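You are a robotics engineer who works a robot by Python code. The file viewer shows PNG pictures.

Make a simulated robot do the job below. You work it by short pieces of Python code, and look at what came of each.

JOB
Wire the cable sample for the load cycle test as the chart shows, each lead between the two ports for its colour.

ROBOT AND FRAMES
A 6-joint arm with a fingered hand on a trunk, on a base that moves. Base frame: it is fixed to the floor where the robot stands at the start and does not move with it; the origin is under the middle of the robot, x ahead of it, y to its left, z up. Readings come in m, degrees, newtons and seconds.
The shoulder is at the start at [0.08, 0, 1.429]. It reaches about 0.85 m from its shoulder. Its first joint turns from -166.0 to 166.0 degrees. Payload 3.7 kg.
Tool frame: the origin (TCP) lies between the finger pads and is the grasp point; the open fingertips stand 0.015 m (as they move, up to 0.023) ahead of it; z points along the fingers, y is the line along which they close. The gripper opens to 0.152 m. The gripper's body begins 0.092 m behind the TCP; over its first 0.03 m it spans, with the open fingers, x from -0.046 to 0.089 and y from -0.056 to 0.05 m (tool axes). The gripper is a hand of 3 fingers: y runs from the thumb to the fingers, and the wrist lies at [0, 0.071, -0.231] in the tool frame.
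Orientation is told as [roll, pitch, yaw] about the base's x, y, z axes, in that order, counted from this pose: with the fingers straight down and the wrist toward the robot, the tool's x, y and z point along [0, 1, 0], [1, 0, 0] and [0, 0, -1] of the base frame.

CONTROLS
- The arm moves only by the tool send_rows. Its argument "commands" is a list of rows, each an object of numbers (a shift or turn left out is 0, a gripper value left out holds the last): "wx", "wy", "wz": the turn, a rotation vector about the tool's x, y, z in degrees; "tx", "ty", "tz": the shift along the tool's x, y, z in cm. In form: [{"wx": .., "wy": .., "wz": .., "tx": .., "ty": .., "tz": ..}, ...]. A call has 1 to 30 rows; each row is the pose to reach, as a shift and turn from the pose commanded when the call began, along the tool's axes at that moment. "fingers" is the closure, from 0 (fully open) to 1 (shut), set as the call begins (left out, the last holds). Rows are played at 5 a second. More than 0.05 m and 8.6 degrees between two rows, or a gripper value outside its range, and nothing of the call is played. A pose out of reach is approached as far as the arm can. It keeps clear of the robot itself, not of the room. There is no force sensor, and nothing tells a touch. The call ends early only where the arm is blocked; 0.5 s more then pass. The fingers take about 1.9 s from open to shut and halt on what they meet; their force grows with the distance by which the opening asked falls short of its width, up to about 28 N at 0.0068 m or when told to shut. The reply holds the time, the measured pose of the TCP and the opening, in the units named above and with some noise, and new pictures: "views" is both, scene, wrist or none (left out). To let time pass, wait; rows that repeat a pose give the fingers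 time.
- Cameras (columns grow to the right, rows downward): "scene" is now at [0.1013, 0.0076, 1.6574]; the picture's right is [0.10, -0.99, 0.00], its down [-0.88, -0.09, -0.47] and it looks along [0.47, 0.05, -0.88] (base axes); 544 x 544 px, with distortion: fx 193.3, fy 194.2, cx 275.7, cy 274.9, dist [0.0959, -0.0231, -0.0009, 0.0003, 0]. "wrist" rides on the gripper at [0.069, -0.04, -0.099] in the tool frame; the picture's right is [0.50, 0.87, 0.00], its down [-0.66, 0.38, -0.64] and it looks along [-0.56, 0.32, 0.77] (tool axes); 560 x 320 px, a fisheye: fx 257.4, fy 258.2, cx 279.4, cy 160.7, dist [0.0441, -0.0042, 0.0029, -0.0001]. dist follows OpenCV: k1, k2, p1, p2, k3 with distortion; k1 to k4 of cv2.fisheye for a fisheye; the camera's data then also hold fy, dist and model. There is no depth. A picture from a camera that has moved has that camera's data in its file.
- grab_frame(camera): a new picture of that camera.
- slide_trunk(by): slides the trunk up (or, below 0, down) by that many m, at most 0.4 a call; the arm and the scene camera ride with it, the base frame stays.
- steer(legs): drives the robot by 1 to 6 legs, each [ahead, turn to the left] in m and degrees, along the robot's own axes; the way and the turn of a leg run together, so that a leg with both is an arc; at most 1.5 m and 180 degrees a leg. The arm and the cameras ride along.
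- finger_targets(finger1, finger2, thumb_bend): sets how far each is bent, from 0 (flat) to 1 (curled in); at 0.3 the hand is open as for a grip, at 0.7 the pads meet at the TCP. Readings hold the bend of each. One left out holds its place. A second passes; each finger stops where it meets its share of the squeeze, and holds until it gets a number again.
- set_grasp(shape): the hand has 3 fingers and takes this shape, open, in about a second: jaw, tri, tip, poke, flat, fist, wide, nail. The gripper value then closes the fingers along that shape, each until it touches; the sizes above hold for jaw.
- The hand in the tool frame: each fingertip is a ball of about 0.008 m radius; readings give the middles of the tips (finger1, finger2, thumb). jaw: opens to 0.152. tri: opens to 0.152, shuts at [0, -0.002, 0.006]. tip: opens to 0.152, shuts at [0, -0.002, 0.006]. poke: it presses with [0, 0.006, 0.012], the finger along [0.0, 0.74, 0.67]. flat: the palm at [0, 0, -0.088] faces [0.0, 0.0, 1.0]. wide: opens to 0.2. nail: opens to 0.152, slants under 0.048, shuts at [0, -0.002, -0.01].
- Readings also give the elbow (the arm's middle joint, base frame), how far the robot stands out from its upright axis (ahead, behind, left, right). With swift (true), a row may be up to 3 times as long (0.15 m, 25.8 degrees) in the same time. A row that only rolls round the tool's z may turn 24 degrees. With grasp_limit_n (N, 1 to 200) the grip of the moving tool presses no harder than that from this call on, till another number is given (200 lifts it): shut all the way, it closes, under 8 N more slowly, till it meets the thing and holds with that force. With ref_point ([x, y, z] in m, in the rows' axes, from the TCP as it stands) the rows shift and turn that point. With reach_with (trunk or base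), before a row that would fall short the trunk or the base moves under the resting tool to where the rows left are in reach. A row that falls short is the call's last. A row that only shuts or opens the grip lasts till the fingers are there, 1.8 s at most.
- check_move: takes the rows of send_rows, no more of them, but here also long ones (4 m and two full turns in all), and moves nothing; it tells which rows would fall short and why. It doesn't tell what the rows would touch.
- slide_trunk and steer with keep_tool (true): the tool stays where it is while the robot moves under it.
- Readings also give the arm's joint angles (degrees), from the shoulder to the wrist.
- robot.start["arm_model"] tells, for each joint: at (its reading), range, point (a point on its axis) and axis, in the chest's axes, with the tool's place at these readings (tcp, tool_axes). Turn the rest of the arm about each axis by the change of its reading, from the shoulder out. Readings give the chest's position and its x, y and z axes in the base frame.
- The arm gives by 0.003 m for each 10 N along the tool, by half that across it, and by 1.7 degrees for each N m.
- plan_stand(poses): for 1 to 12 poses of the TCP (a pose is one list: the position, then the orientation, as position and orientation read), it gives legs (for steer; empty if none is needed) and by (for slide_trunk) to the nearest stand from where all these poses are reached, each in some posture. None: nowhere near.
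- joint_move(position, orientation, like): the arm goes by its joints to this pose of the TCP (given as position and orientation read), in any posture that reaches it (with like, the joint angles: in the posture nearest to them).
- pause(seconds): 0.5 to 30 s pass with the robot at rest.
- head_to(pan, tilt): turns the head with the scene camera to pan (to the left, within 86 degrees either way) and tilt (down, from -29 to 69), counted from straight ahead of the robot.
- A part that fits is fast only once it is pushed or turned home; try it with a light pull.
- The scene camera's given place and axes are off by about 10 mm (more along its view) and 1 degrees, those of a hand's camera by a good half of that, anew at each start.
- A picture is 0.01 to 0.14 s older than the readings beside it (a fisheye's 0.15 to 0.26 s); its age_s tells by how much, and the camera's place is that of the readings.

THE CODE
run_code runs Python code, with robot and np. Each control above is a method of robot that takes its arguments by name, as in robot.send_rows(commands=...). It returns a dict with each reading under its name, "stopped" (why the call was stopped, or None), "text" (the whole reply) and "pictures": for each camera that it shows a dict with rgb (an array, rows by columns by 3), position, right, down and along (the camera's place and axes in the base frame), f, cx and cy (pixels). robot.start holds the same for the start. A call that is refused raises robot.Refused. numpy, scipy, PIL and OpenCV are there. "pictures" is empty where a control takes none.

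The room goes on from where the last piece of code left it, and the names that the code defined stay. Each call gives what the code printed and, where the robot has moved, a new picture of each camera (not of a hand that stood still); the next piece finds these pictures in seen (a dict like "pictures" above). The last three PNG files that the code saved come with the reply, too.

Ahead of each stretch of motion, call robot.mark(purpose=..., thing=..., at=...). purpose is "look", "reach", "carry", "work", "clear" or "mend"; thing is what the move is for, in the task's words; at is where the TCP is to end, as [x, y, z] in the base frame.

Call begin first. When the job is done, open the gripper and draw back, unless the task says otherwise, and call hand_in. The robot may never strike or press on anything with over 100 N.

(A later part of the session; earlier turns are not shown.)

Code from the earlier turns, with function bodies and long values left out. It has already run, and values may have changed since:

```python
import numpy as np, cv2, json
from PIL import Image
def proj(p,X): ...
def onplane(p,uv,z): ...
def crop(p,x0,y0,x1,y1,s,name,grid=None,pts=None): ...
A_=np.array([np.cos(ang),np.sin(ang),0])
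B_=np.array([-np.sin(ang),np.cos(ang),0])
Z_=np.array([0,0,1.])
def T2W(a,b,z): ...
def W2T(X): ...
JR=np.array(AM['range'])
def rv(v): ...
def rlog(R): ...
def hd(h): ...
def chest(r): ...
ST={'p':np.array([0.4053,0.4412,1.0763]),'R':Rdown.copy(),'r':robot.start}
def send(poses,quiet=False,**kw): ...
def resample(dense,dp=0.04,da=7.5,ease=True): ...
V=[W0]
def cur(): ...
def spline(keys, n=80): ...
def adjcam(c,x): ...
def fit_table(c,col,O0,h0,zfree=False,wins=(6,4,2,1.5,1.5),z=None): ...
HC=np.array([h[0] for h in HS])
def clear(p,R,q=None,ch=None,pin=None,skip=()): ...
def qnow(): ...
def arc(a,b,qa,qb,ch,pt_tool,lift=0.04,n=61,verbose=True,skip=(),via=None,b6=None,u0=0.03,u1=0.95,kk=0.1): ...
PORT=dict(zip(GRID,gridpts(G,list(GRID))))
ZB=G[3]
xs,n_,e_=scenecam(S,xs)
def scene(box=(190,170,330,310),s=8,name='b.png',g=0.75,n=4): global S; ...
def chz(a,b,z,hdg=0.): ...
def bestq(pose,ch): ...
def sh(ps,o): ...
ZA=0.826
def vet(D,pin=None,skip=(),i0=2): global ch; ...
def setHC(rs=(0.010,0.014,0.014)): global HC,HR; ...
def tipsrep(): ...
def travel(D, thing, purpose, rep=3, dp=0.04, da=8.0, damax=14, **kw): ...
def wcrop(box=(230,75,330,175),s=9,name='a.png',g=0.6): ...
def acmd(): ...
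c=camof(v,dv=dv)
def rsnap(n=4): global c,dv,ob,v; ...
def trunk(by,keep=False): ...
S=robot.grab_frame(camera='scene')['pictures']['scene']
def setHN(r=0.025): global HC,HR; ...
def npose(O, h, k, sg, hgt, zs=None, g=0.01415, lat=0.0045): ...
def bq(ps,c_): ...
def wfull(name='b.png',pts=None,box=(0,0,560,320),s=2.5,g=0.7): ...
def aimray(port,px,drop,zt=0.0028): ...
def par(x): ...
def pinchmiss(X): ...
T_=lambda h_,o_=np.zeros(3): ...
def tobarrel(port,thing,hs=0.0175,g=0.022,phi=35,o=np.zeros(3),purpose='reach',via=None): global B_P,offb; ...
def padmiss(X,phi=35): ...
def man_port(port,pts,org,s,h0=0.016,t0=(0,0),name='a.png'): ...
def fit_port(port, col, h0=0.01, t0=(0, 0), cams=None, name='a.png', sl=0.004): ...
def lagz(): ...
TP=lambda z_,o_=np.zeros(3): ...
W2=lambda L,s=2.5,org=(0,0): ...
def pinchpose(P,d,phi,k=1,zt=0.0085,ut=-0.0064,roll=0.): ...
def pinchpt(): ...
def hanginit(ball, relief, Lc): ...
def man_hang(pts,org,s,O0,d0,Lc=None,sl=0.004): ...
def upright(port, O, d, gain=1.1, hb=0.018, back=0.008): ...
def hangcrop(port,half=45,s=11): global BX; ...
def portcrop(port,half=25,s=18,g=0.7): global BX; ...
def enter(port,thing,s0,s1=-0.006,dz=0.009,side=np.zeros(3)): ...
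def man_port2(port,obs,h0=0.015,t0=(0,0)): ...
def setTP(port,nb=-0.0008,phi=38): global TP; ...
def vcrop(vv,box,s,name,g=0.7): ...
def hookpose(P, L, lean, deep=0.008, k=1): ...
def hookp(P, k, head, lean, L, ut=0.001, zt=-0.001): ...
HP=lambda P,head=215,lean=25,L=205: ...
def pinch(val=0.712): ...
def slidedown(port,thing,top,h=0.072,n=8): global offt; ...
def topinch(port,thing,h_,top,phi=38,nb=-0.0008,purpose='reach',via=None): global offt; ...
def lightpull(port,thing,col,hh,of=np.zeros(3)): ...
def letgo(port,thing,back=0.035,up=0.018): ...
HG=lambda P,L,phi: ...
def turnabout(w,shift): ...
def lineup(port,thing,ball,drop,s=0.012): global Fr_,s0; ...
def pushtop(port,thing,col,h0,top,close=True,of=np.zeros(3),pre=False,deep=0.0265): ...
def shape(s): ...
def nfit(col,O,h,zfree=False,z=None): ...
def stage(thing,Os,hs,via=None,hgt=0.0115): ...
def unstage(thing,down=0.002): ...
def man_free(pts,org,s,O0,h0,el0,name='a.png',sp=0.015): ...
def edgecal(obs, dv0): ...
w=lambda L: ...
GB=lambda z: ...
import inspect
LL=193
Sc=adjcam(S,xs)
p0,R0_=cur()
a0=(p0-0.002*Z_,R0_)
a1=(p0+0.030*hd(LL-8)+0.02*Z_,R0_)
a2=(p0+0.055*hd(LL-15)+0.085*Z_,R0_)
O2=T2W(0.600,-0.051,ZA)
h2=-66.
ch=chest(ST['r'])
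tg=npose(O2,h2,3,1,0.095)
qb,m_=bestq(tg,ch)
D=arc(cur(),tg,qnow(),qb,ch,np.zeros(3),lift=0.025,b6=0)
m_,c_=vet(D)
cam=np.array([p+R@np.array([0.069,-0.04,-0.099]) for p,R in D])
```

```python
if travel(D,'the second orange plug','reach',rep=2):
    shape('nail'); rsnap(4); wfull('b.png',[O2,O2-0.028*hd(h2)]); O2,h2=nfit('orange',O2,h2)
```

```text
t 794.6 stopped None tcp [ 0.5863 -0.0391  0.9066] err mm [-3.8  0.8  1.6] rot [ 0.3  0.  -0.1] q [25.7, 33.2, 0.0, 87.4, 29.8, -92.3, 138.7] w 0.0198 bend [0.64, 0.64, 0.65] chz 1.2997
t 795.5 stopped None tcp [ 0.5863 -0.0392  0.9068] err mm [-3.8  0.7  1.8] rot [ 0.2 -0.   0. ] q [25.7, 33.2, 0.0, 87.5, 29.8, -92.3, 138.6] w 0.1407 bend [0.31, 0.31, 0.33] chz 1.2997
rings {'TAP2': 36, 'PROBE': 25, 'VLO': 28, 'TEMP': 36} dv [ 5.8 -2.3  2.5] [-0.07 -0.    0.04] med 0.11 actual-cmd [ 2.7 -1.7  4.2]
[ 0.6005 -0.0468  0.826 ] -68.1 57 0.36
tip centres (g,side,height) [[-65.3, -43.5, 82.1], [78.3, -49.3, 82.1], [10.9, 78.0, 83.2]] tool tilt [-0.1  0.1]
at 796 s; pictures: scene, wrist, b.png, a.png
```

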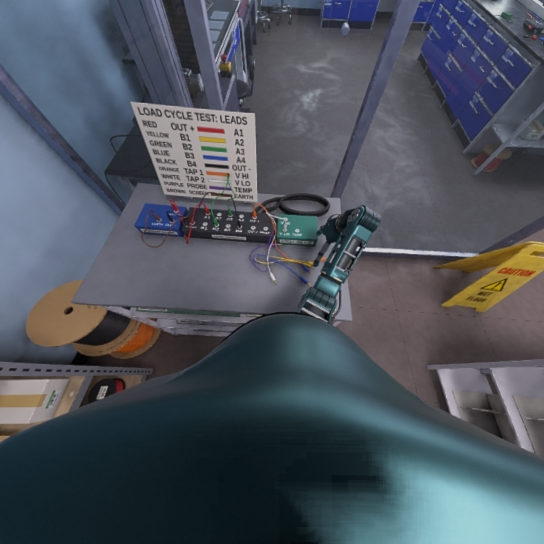

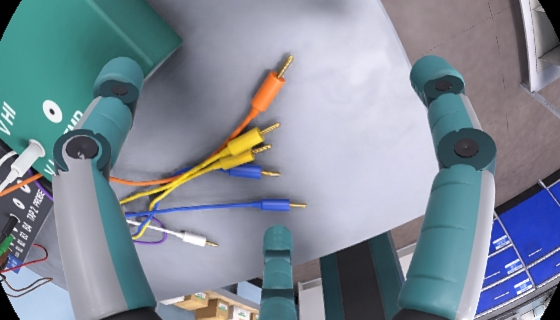

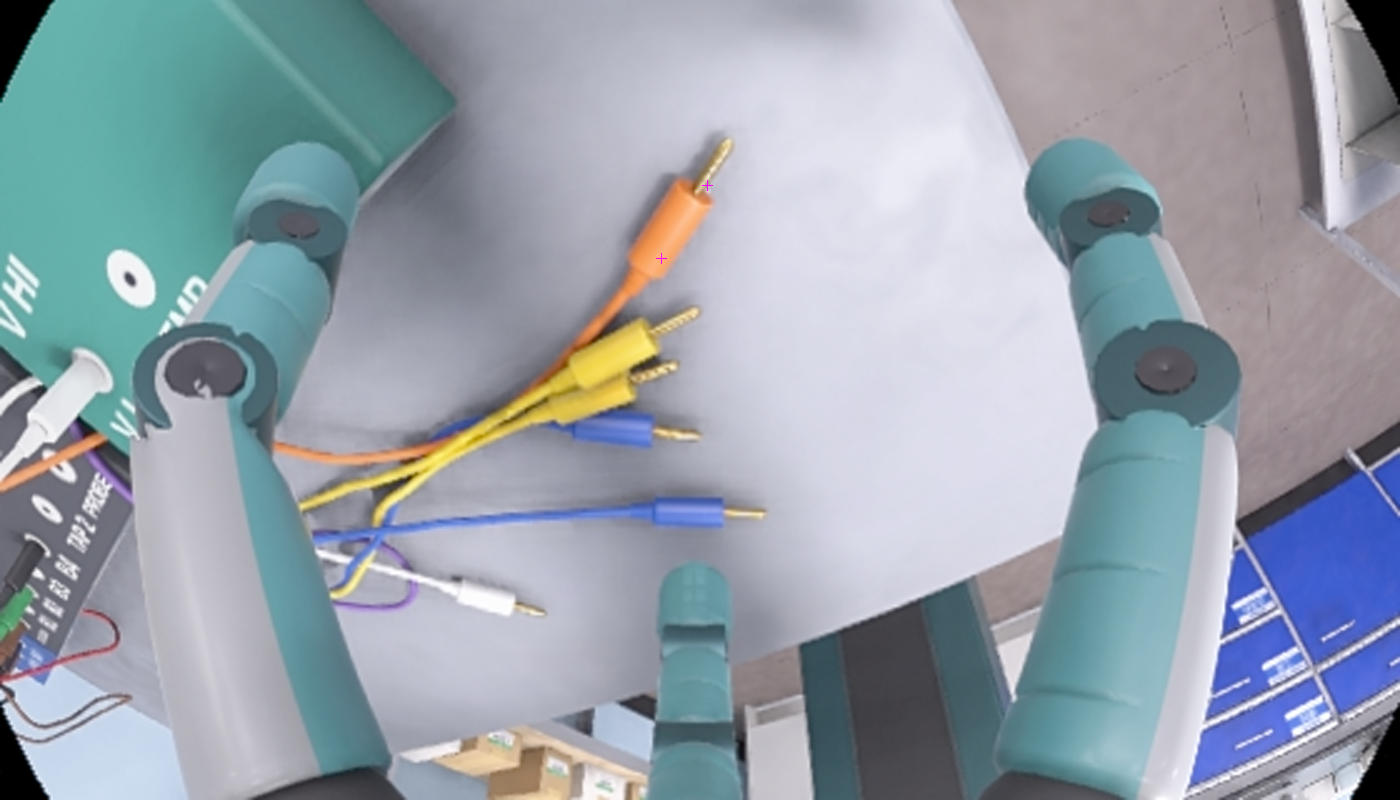

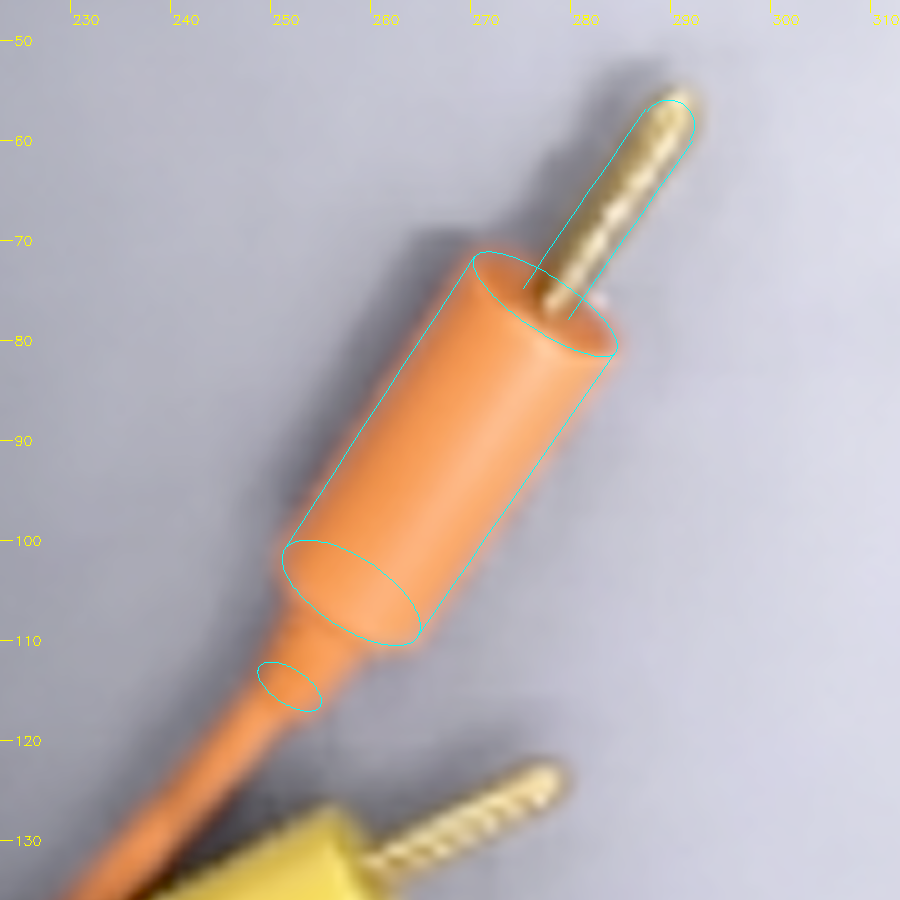

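```python
def inplug(P,O,h): 
    X=np.array(P).reshape(-1,3)-O; d=hd(h); return (np.c_[-X@d,X@np.cross(Z_,d),X[:,2]+0.006]*1000).round(1)
P_=onplane(c,np.array(W2([(696,312),(650,335),(575,365),(675,366),(632,385),(697,435),(650,430)])),ZA+0.002); print(inplug(P_,O2,h2)); print(W2T(P_).round(3))
tg=npose(O2,h2,3,1,0.0087); setHN(0.025); print(inplug(tg[0]+HC[:18]@tg[1].T,O2,h2)[[0,1,2,3,6,7,8,9,12,13,14,15]]); print(clear(*tg))
```

```text
[[ 34.  -22.    8. ]
 [ 49.8 -13.9   8. ]
 [ 74.4   2.1   8. ]
 [ 56.3 -27.5   8. ]
 [ 71.6 -19.    8. ]
 [ 79.7 -51.2   8. ]
 [ 86.9 -35.    8. ]]
[[ 0.567 -0.023  0.828]
 [ 0.569 -0.006  0.828]
 [ 0.575  0.023  0.828]
 [ 0.554 -0.005  0.828]
 [ 0.556  0.013  0.828]
 [ 0.523  0.008  0.828]
 [ 0.536  0.021  0.828]]
[[ -7.5 -17.    8.5]
 [-17.  -22.5   9.7]
 [-27.4 -28.5  10.7]
 [-33.5 -32.   25.7]
 [ 35.8 -17.    8.5]
 [ 45.3 -22.5   9.7]
 [ 55.7 -28.5  10.7]
 [ 61.8 -32.   25.7]
 [ 14.2  20.5   8.5]
 [ 14.2  31.5   9.7]
 [ 14.1  43.5  10.7]
 [ 14.1  50.5  25.7]]
{'table': (0, 0), 'box': (-9, 16), 'chart': (321, 16), 'plugs': (141, 16)}
at 796 s; pictures: none, as the robot has not moved
```

```python
NK,NS=1,-1
tg=npose(O2,h2,NK,NS,0.0087); print(inplug(tg[0]+HC[:18]@tg[1].T,O2,h2)[[0,1,2,3,6,7,8,9,12,13,14,15]]); print(clear(*tg),bq(tg,ch))
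for hs in (-33,-45): print(hs,bq(npose(T2W(0.708,0.012,ZB),hs,NK,NS,0.0115,zs=ZB),ch))
off=acmd(); off[2]=0.002; tg=sh(npose(O2,h2,NK,NS,0.030),off); mid=sh(npose(O2,h2+20,NK,NS,0.075),off); print(np.degrees(rlog(mid[1]@cur()[1].T)),np.degrees(rlog(tg[1]@cur()[1].T)))
```

```text
[[ 14.1 -20.5   8.5]
 [ 14.1 -31.5   9.7]
 [ 14.2 -43.5  10.7]
 [ 14.2 -50.5  25.7]
 [ 35.8  17.    8.5]
 [ 45.3  22.5   9.7]
 [ 55.7  28.5  10.7]
 [ 61.8  32.   25.7]
 [ -7.5  17.    8.5]
 [-17.   22.5   9.7]
 [-27.4  28.5  10.7]
 [-33.5  32.   25.7]]
{'table': (0, 0), 'box': (30, 10), 'chart': (312, 10), 'plugs': (125, 10)} (15, [78, -68, -157])
-33 (2, [58, -63, 170])
-45 (-2, [58, -63, -174])
[ -0.       0.     -42.0691] [ -0.       0.     -62.0691]
at 796 s; pictures: none, as the robot has not moved
```

```python
NK,NS=2,-1
tg=npose(O2,h2,NK,NS,0.0087); print(inplug(tg[0]+HC[:18]@tg[1].T,O2,h2)[[0,1,2,3,6,7,8,9,12,13,14,15]]); print(clear(*tg),bq(tg,ch)); print(np.degrees(rlog(tg[1]@cur()[1].T)))
for hs in (-33,-45):
    ps=npose(T2W(0.708,0.012,ZB),hs,NK,NS,0.0115,zs=ZB); print(hs,bq(ps,ch),clear(*ps))
print(JR)
```

```text
[[ -7.5  17.    8.5]
 [-17.   22.5   9.7]
 [-27.4  28.5  10.7]
 [-33.5  32.   25.7]
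 [ 14.1 -20.5   8.5]
 [ 14.1 -31.5   9.7]
 [ 14.1 -43.5  10.7]
 [ 14.2 -50.5  25.7]
 [ 35.8  17.    8.5]
 [ 45.3  22.5   9.7]
 [ 55.7  28.5  10.7]
 [ 61.8  32.   25.7]]
{'table': (0, 0), 'box': (28, 19), 'chart': (288, 19), 'plugs': (115, 19)} (15, [42, -100, 75])
[-0.     -0.     57.9309]
-33 None {'table': (56, 0), 'box': (3, 0), 'chart': (172, 19), 'plugs': (49, 16)}
-45 None {'table': (56, 0), 'box': (3, 0), 'chart': (175, 19), 'plugs': (38, 16)}
[[-164.  164.]
 [ -66.  124.]
 [   0.    0.]
 [   2.  147.]
 [-164.  164.]
 [-115.   55.]
 [-172.  172.]]
at 796 s; pictures: none, as the robot has not moved
```

```python
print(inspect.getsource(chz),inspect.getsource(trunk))
for z in (1.30,1.26,1.22,1.18):
    c_=chz(z) if chz.__code__.co_argcount==1 else None
    print(z,'pick',bq(npose(O2,h2,2,-1,0.0087),c_),[(hs,bq(npose(T2W(0.706,0.014,ZB),hs,2,-1,0.0115,zs=ZB),c_)) for hs in (-35,-50,-65)])
```

```text
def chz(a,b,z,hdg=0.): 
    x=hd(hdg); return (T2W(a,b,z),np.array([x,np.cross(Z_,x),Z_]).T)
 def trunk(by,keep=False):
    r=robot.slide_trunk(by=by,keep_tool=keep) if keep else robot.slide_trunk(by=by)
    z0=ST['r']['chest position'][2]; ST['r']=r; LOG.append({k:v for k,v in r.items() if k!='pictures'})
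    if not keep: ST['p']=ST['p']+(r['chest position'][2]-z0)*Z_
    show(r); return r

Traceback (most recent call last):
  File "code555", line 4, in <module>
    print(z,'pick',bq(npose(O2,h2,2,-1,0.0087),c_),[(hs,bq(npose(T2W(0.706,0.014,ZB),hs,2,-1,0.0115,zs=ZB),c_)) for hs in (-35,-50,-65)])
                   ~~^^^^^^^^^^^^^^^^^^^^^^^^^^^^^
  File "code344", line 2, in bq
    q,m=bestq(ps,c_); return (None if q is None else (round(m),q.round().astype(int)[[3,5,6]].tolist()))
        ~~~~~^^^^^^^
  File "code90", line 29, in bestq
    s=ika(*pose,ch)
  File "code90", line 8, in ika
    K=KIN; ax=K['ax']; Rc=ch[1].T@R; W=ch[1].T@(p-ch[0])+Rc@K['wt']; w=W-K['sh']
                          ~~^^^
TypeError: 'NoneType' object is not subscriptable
at 796 s; pictures: none, as the robot has not moved
```

```python
cz=lambda z:(np.r_[ch[0][:2],z],ch[1])
for z in (1.30,1.26,1.22,1.18):
    c_=cz(z)
    print(z,'pick',bq(npose(O2,h2,2,-1,0.0087),c_),[(hs,bq(npose(T2W(0.706,0.014,ZB),hs,2,-1,0.0115,zs=ZB),c_)) for hs in (-35,-50,-65)])
```

```text
1.3 pick (15, [42, -100, 75]) [(-35, None), (-50, None), (-65, None)]
1.26 pick (7, [52, -108, 81]) [(-35, None), (-50, None), (-65, None)]
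1.22 pick (1, [59, -114, 87]) [(-35, None), (-50, None), (-65, None)]
1.18 pick (-4, [65, -119, 92]) [(-35, None), (-50, None), (-65, None)]
at 796 s; pictures: none, as the robot has not moved
```

```python
def tiltn(ps,O,h,pitch,roll=0):
    d=hd(h); l=np.cross(Z_,d); Rw=rv(-np.radians(pitch)*l)@rv(np.radians(roll)*d); C=O-0.014*d; C=np.r_[C[:2],ps[0][2]]
    return C+Rw@(ps[0]-C),Rw@ps[1]
for z in (1.30,1.24):
  for hs in (-35,-50):
    Os=T2W(0.706,0.014,ZB); print(z,hs,[(pt,bq(tiltn(npose(Os,hs,2,-1,0.0115,zs=ZB),Os,hs,pt),cz(z))) for pt in (4,7,10,13)])
```

```text
1.3 -35 [(4, None), (7, None), (10, None), (13, None)]
1.3 -50 [(4, None), (7, None), (10, None), (13, None)]
1.24 -35 [(4, None), (7, None), (10, None), (13, (8, [28, -107, 54]))]
1.24 -50 [(4, None), (7, None), (10, (17, [20, -98, 66])), (13, (12, [35, -103, 70]))]
at 796 s; pictures: none, as the robot has not moved
```

```python
NK,NS=3,1
off=acmd(); off[2]=0.002; tg=sh(npose(O2+0.030*hd(h2),h2,3,1,0.028),off); mid=(cur()[0]+0.6*(tg[0]-cur()[0])*np.array([1,1,0])-0.012*Z_,tg[1])
setHN(0.025); D=spline([cur(),mid,tg]); vet(D)
robot.mark(purpose='reach',thing='the second orange plug',at=tg[0].tolist()); send(resample(D,dp=0.008,da=3)+[tg]*2,fingers=0.79); rsnap(4); O2,h2=nfit('orange',O2,h2); wfull('b.png',box=(100,20,420,260),s=4)
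```

```text
q end [ 27.  33.   0.  72.  30. -78. 131.] margin 23.3 min|q6| 78.0 {'table': (17, 0, 79), 'box': (17, 16, 77), 'chart': (325, 16, 2), 'plugs': (149, 16, 2)}
t 798.7 stopped None tcp [ 0.5978 -0.061   0.8366] err mm [-1.8  0.5  0.6] rot [ 0.2 -0.1  0.4] q [27.4, 32.6, 0.0, 72.9, 30.5, -78.9, 131.0] w 0.0308 bend [0.68, 0.67, 0.53] chz 1.2997
rings {'PROBE': 5, 'VLO': 14, 'TEMP': 18} dv [ 5.1 -1.8  0.5] [ 0.04 -0.01  0.01] med 0.1 actual-cmd [ 3.3 -0.3  3.1]
[ 0.6016 -0.0467  0.826 ] -68.7 50 0.4
tip centres (g,side,height) [[-35.1, -15.9, 29.2], [5.9, -17.0, 29.1], [-13.7, 21.4, 29.8]] tool tilt [0.3 0.3]
at 799 s; pictures: scene, wrist, a.png, b.png
```

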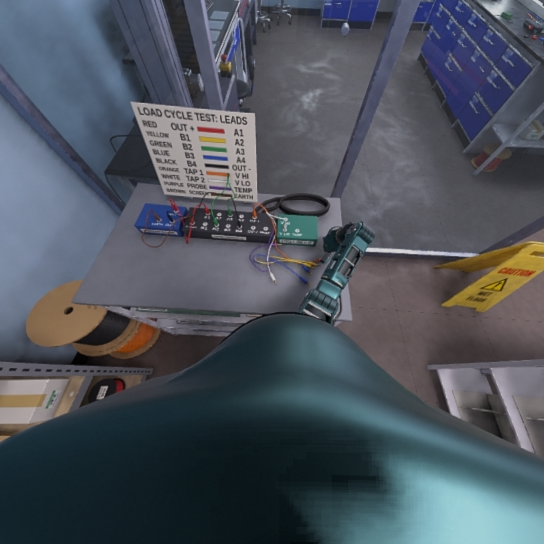

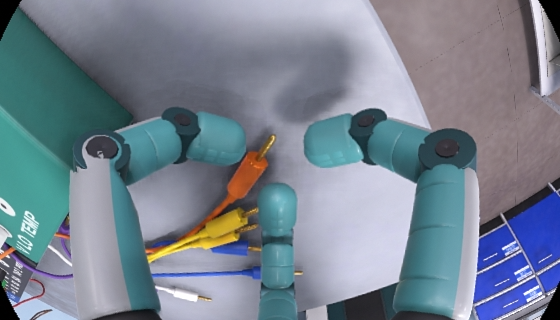

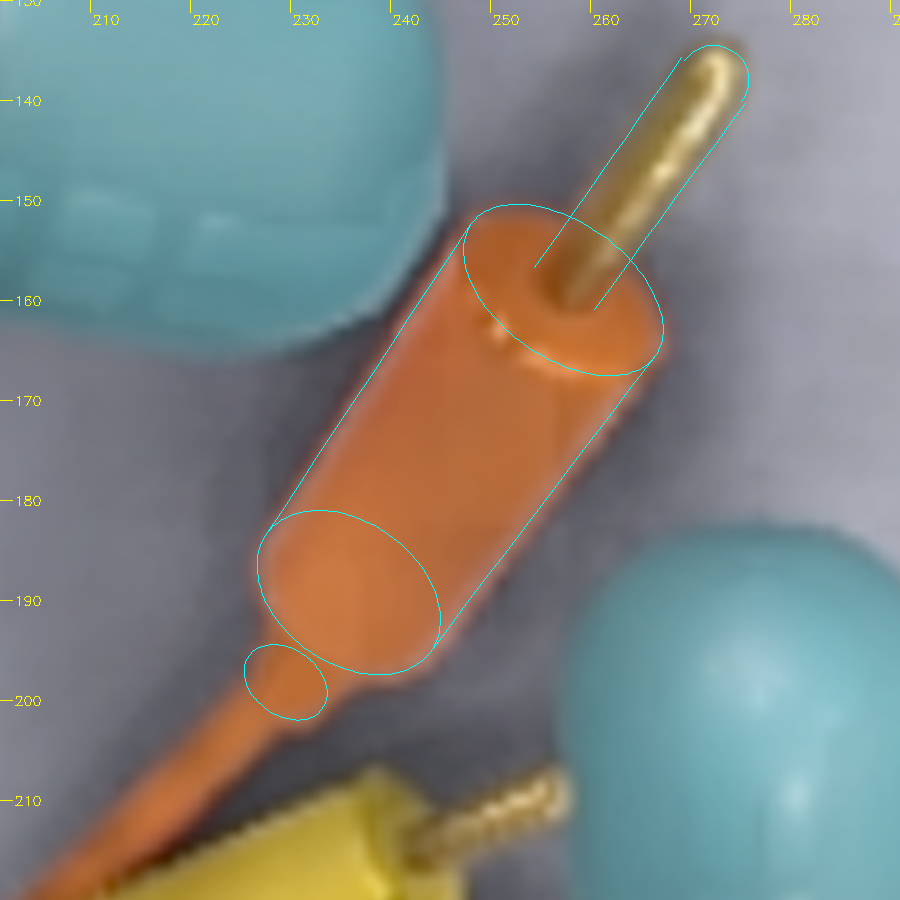

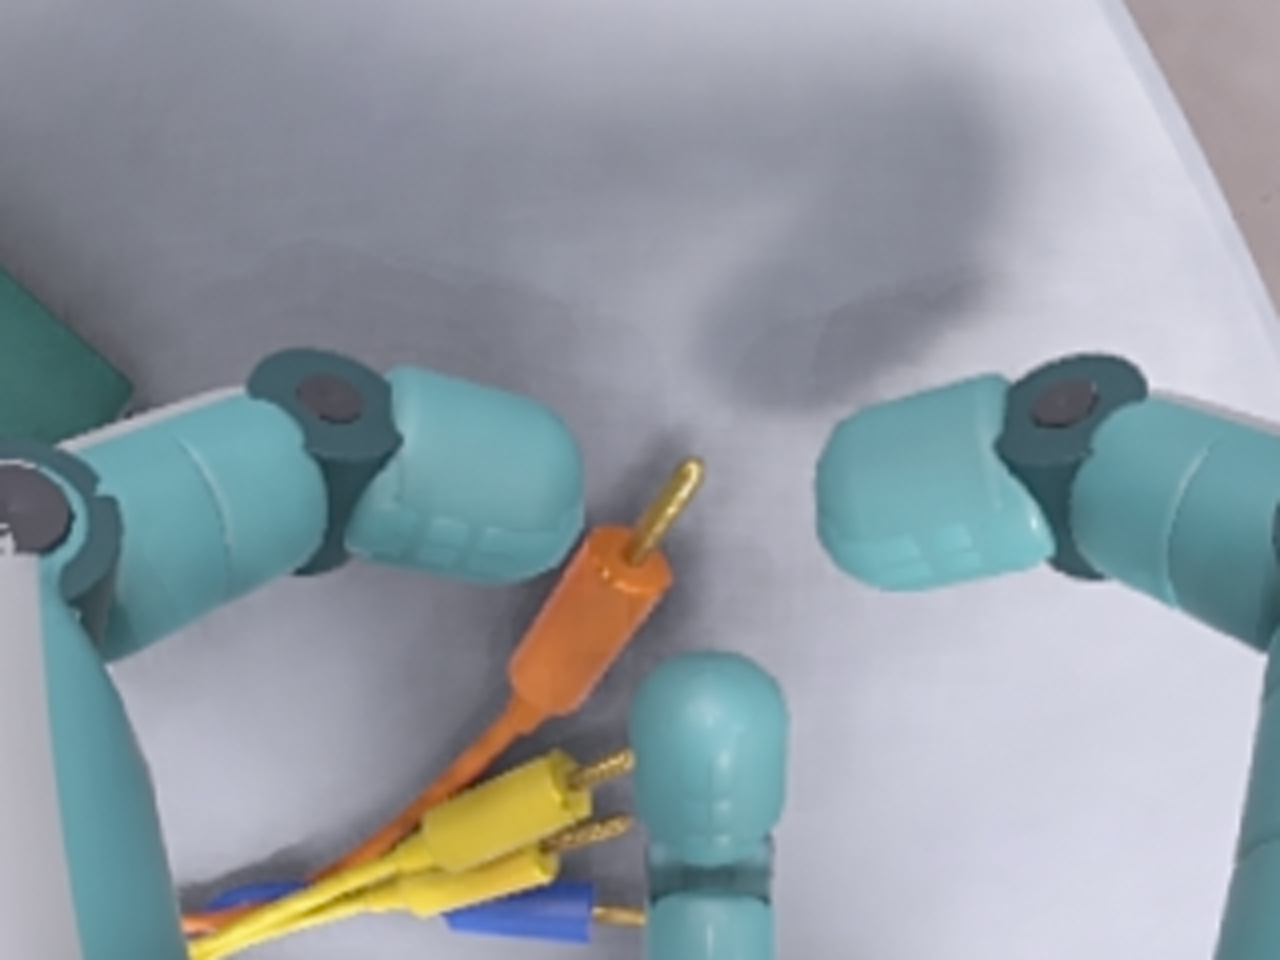

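```python
off=acmd(); off[2]=0
def NP(dg,z): 
    p,R=sh(npose(O2-dg*hd(h2),h2,3,1,0.01),off); p=p.copy(); p[2]=z; return p,R
keys=[cur(),NP(-0.034,0.826),NP(-0.030,0.8208),NP(-0.015,0.8205),NP(-0.001,0.8205)]
D=spline(keys); robot.mark(purpose='reach',thing='barrel of the second orange plug',at=keys[-1][0].tolist()); send(resample(D,dp=0.006,da=3)+[keys[-1]]*2); rsnap(4); O2,h2=nfit('orange',O2,h2); wfull('b.png',box=(100,20,420,260),s=4)
```

```text
t 801.0 stopped None tcp [ 0.5884 -0.0354  0.8215] err mm [-0.9  0.4  1. ] rot [ 0.2 -0.1  0.5] q [25.1, 28.4, 0.0, 76.9, 29.2, -77.4, 133.2] w 0.0315 bend [0.68, 0.67, 0.53] chz 1.2997
no ports
[ 0.5972 -0.0434  0.826 ] -68.9 54 0.43
tip centres (g,side,height) [[-8.7, -15.7, 13.8], [32.3, -16.6, 13.6], [12.3, 19.9, 13.9]] tool tilt [0.2 0.2]
at 801 s; pictures: scene, wrist, a.png, b.png
```

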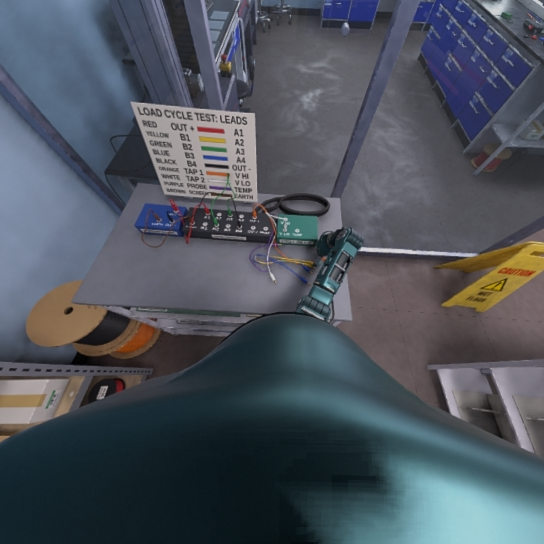

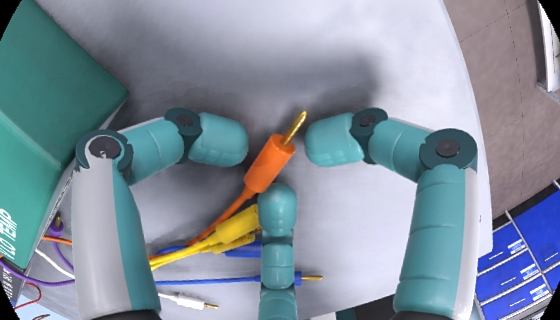

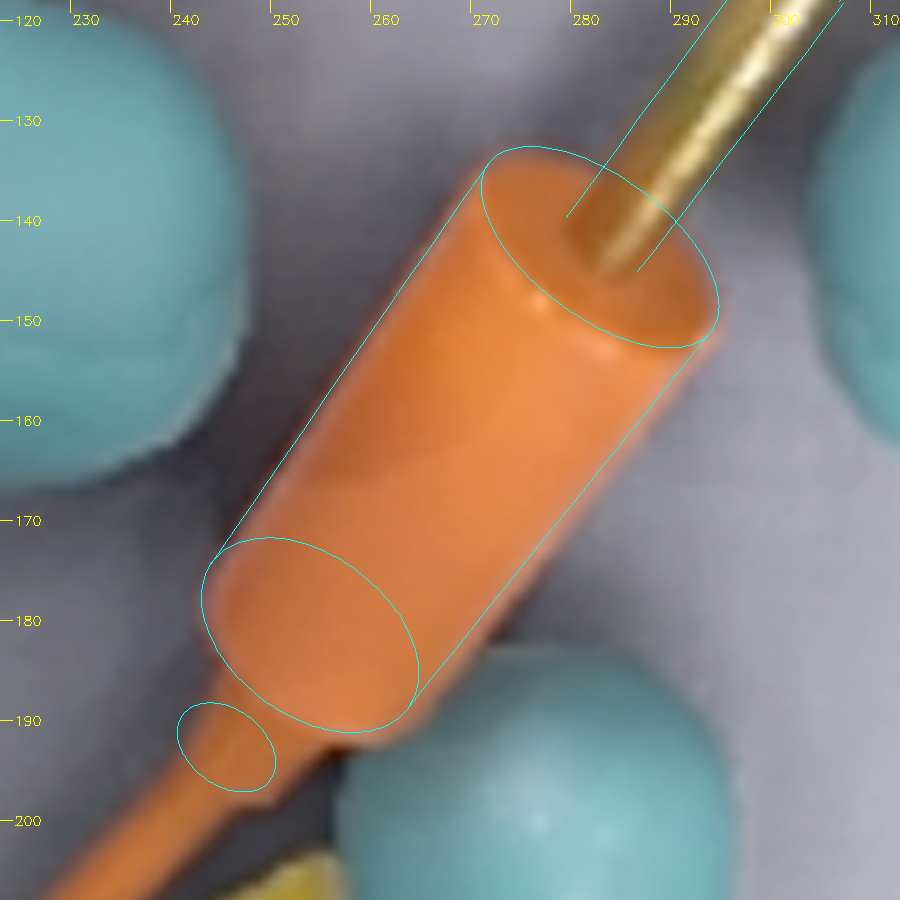

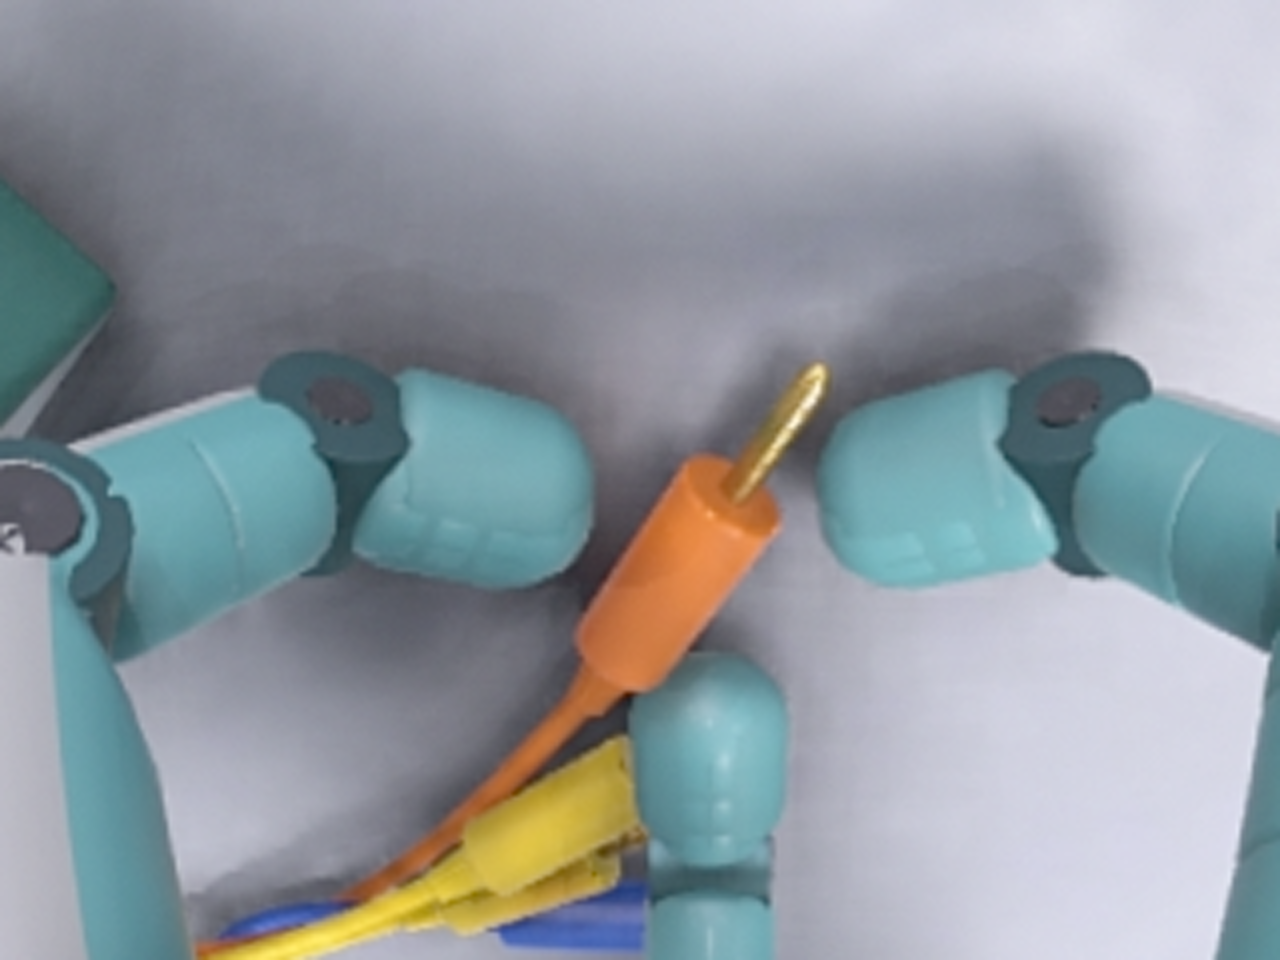

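```python
wcrop((190,180,330,290),8,'a.png',0.8)
P_=onplane(c,np.array(W2([(630,785),(490,860),(430,890),(600,868)],4,(100,20))),ZA); print(inplug(P_,O2,h2)); print(ST['r']['fingertips'])
O3,h3,inf=fit_table(c,'orange',O2,h2,zfree=True); print(W2T(O3),h3,inf['rms'])
```

```text
[[ 53.  -14.5   6. ]
 [ 83.6  -4.3   6. ]
 [ 98.9   1.1   6. ]
 [ 75.6 -20.6   6. ]]
[[0.0204, 0.0119, -0.0102], [-0.0206, 0.0123, -0.01], [-0.0002, -0.024, -0.0102]]
[ 0.5995 -0.0447  0.8302] -68.4019750770198 0.3870365475833065
at 801 s; pictures: a.png
```

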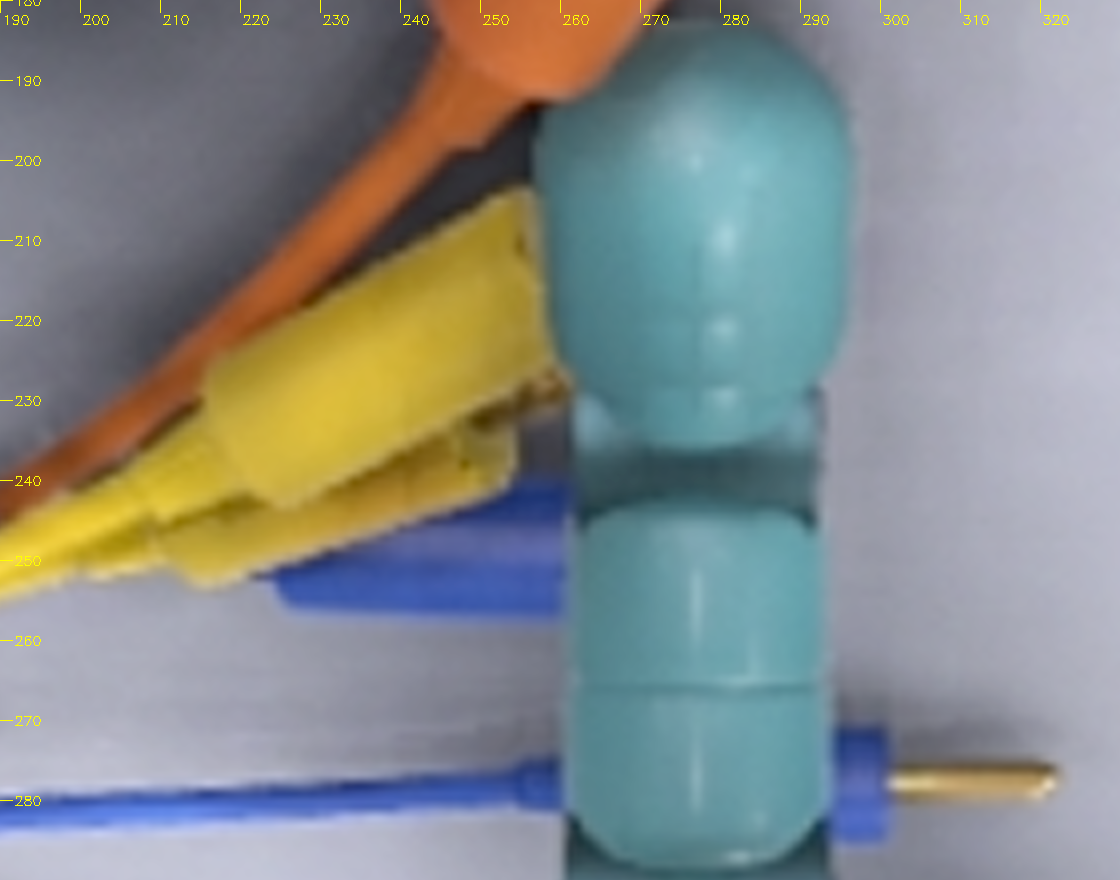

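```python
p0,R0_=cur(); dn=(p0-0.0040*Z_,R0_)
robot.mark(purpose='reach',thing='barrel of the second orange plug',at=dn[0].tolist()); send([(p0-0.002*Z_,R0_),dn,dn])
send([dn],fingers=1,grasp_limit_n=5); tipsrep()
up=[(dn[0]+0.008*i*Z_+0.002*i*A_,R0_) for i in (1,2,3,4)]
robot.mark(purpose='carry',thing='the second orange plug',at=up[-1][0].tolist()); send(up+[up[-1]]); tipsrep(); rsnap(3); wfull('b.png',box=(100,40,420,300),s=4)
```

```text
t 802.2 stopped None tcp [ 0.5883 -0.0364  0.8191] err mm [-1.  -0.5  2.6] rot [ 0.3 -0.1  0.5] q [25.2, 28.6, 0.0, 76.1, 29.4, -77.0, 132.9] w 0.0316 bend [0.68, 0.68, 0.53] chz 1.2998
t 803.3 stopped None tcp [ 0.5878 -0.0374  0.819 ] err mm [-1.6 -1.6  2.5] rot [ 0.2 -0.1  0.5] q [25.2, 28.5, 0.0, 76.1, 29.4, -76.9, 132.8] w 0.0177 bend [0.73, 0.72, 0.57] chz 1.2997
tips [[11.8, 7.5, -9.4], [-13.7, 7.9, -11.2], [0.9, -17.2, -10.1]] gap 29.1
t 805.2 stopped None tcp [ 0.593  -0.035   0.8495] err mm [-4.4  0.8  1. ] rot [ 0.1 -0.2  0.5] q [24.6, 30.4, 0.0, 79.7, 28.6, -81.4, 136.0] w 0.0152 bend [0.73, 0.73, 0.57] chz 1.2997
tips [[12.4, 6.3, -10.9], [-11.1, 6.7, -11.3], [0.9, -17.2, -10.1]] gap 26.8
rings {'TAP2': 22, 'PROBE': 13, 'VLO': 20, 'TEMP': 36} dv [ 5.8 -2.7  1.8] [-0.16  0.05  0.02] med 0.12 actual-cmd [ 2.9 -2.4  4.7]
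at 805 s; pictures: scene, wrist, b.png
```

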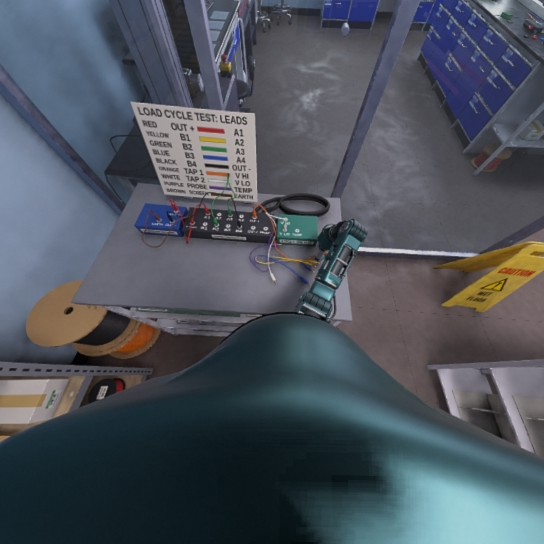

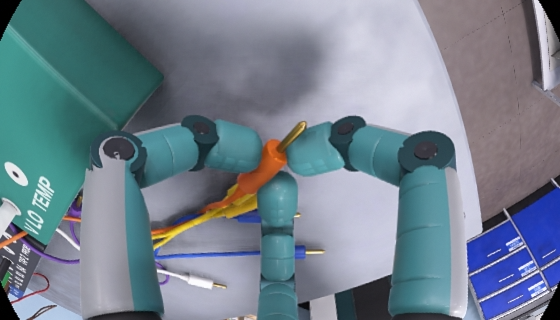

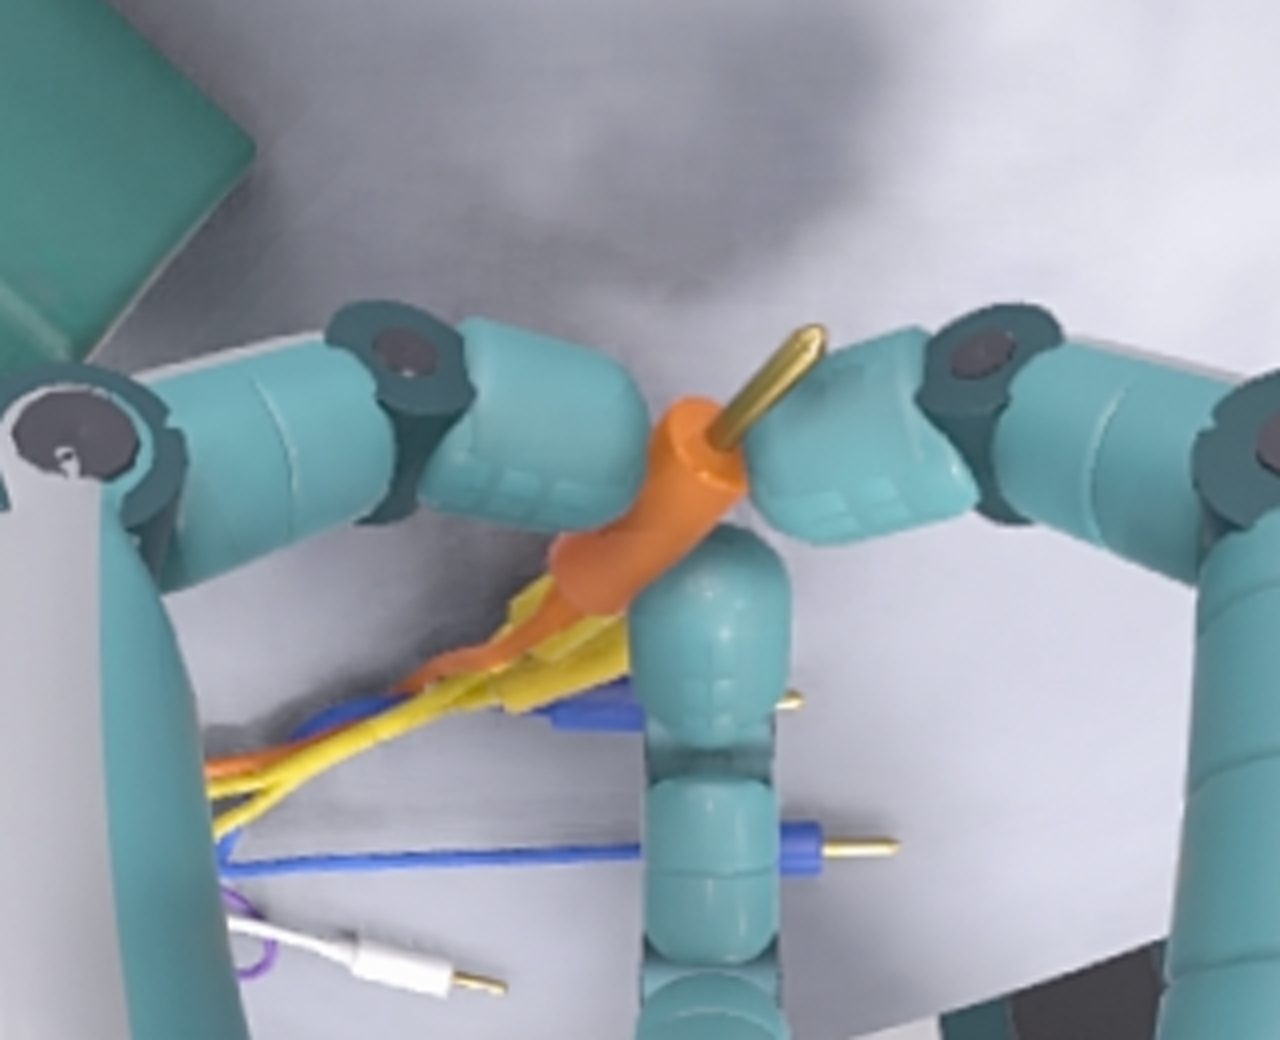

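```python
vv=V[-4]; o=crop(vv,110,150,240,230,9,None,10); Image.fromarray((255*(o/255.)**0.8).astype(np.uint8)).save('a.png')
wcrop((145,180,265,260),10,'b.png',0.8); scene((255,225,335,290),13,'c.png',0.8,8); Sc=adjcam(S,xs)
```

```text
at 805 s; pictures: a.png, b.png, c.png
```

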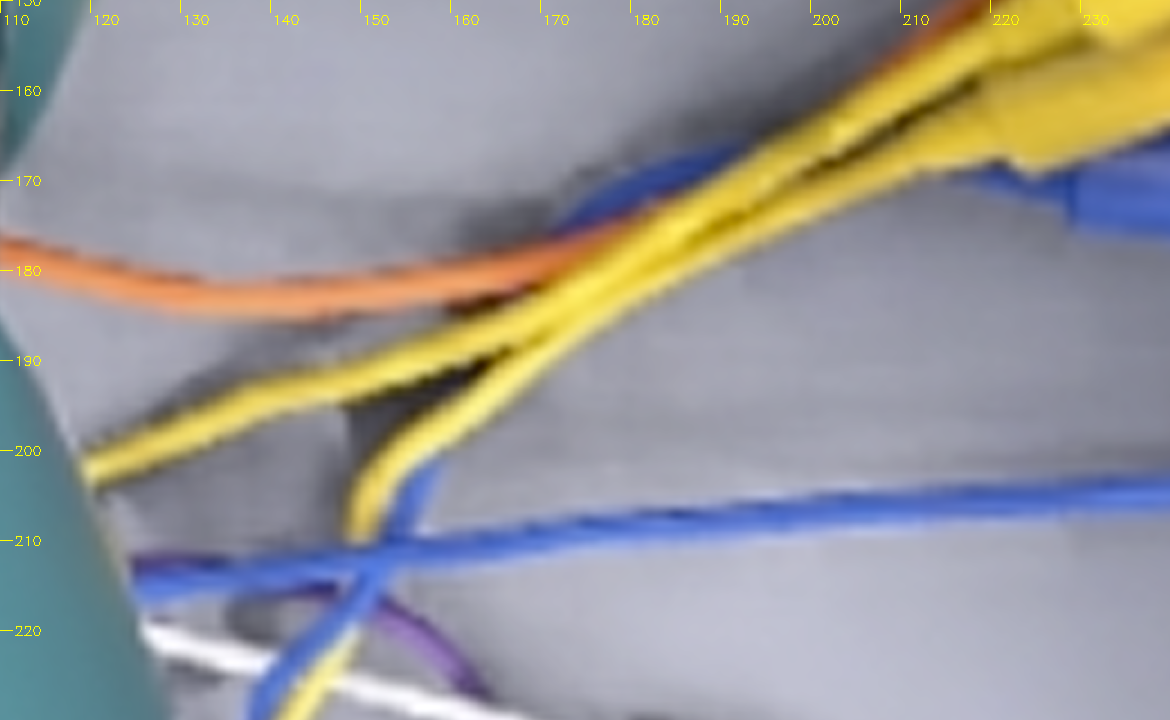

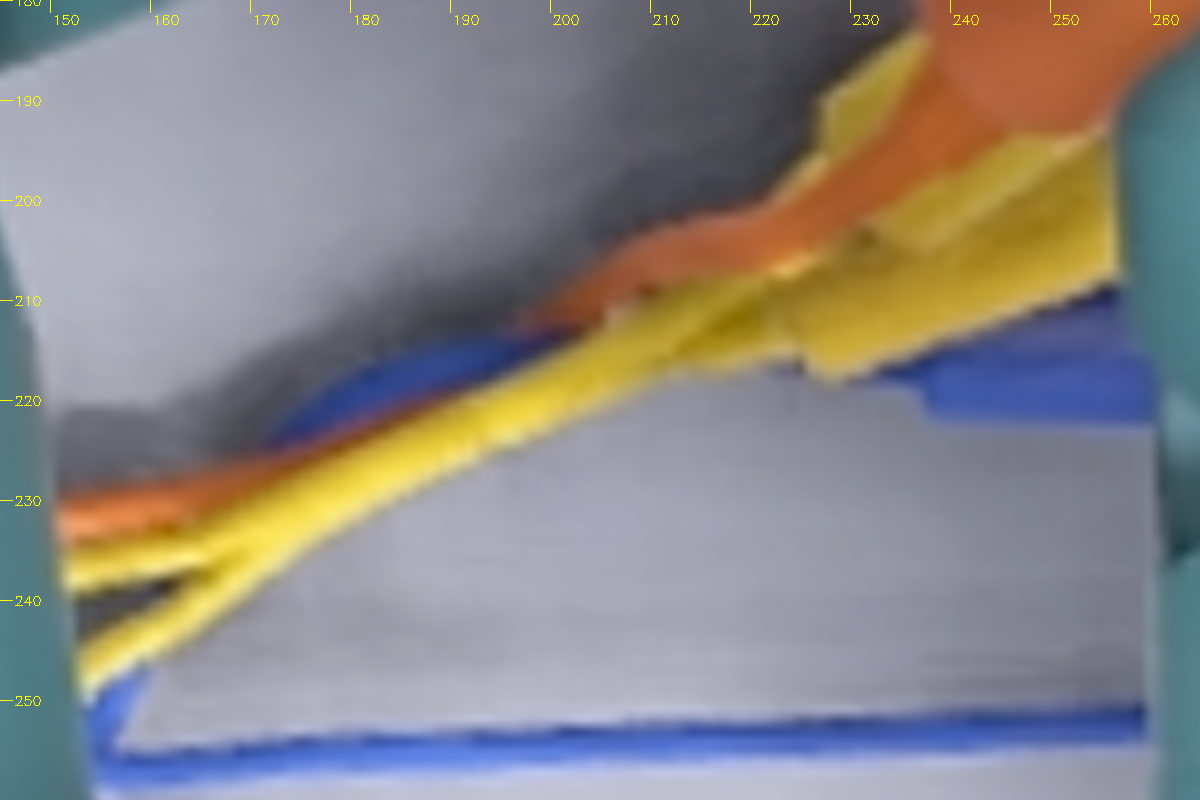

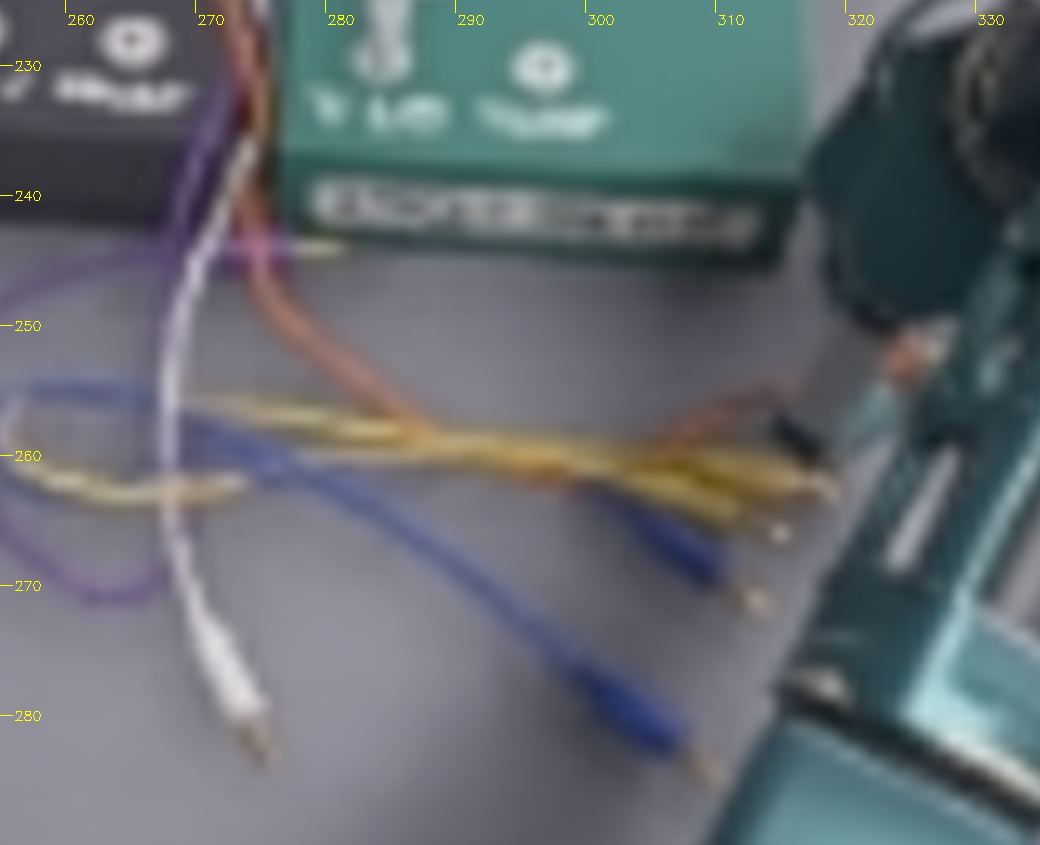

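```python
setHN(0.015); off=acmd(); print(W2T(off))
Os=T2W(0.710,0.012,ZB); hs=-42
for a_ in (0.706,0.712,0.718): print(a_,bq(sh(npose(T2W(a_,0.012,ZB),hs,3,1,0.0115,zs=ZB),off),ch))
p0,R0_=cur(); v1=(p0+0.035*Z_+0.008*A_+0.012*B_,R0_); v2=sh(npose(T2W(0.655,-0.005,ZB),-55,3,1,0.036,zs=ZB),off)
tg=sh(npose(Os,hs,3,1,0.0115,zs=ZB),off); ov=(tg[0]+0.009*Z_+0.007*hd(hs),tg[1]); D=spline([cur(),v1,v2,ov,tg]); vet(D); print([clear(p,R)['box'][0] for p,R in D[::5]])
```

```text
[ 0.0029 -0.0024  0.0047]
0.706 (38, [41, -77, 111])
0.712 (34, [36, -75, 110])
0.718 (27, [29, -72, 108])
q end [ 17.  54.   0.  37.  37. -76. 110.] margin 28.0 min|q6| 75.0 {'table': (35, 0, 2), 'box': (-2, 0, 79), 'chart': (216, 16, 77), 'plugs': (63, 16, 79)}
[4, 9, 9, 13, 15, 18, 20, 22, 22, 22, 21, 18, 14, 10, 6, 2]
at 805 s; pictures: none, as the robot has not moved
```

```python
stage('the second orange plug',Os,hs,via=[v1,v2],hgt=0.0135); wfull('b.png'); scene((240,200,345,295),10,'c.png',0.8,6); Sc=adjcam(S,xs)
```

```text
q end [ 17.  54.   0.  38.  37. -76. 111.] margin 28.0 min|q6| 75.0 {'table': (35, 0, 2), 'box': (0, 0, 79), 'chart': (216, 16, 77), 'plugs': (64, 16, 79)}
t 808.7 stopped None tcp [0.6904 0.0214 0.8741] err mm [-3.2  0.9  2.1] rot [ 0.2 -0.1  0.3] q [16.8, 53.0, 0.0, 41.0, 37.0, -77.7, 111.5] w 0.0145 bend [0.73, 0.73, 0.58] chz 1.2997
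tips [[11.7, 6.9, -10.0], [-11.1, 6.7, -11.3], [-0.4, -15.8, -11.6]] gap 24.9
rings {'TAP2': 21, 'PROBE': 36, 'VLO': 9, 'VHI': 36} dv [ 4.8 -1.5  1.5] [0.01 0.04 0.05] med 0.12 actual-cmd [2.7 0.1 5.5]
at 809 s; pictures: scene, wrist, a.png, b.png, c.png
```

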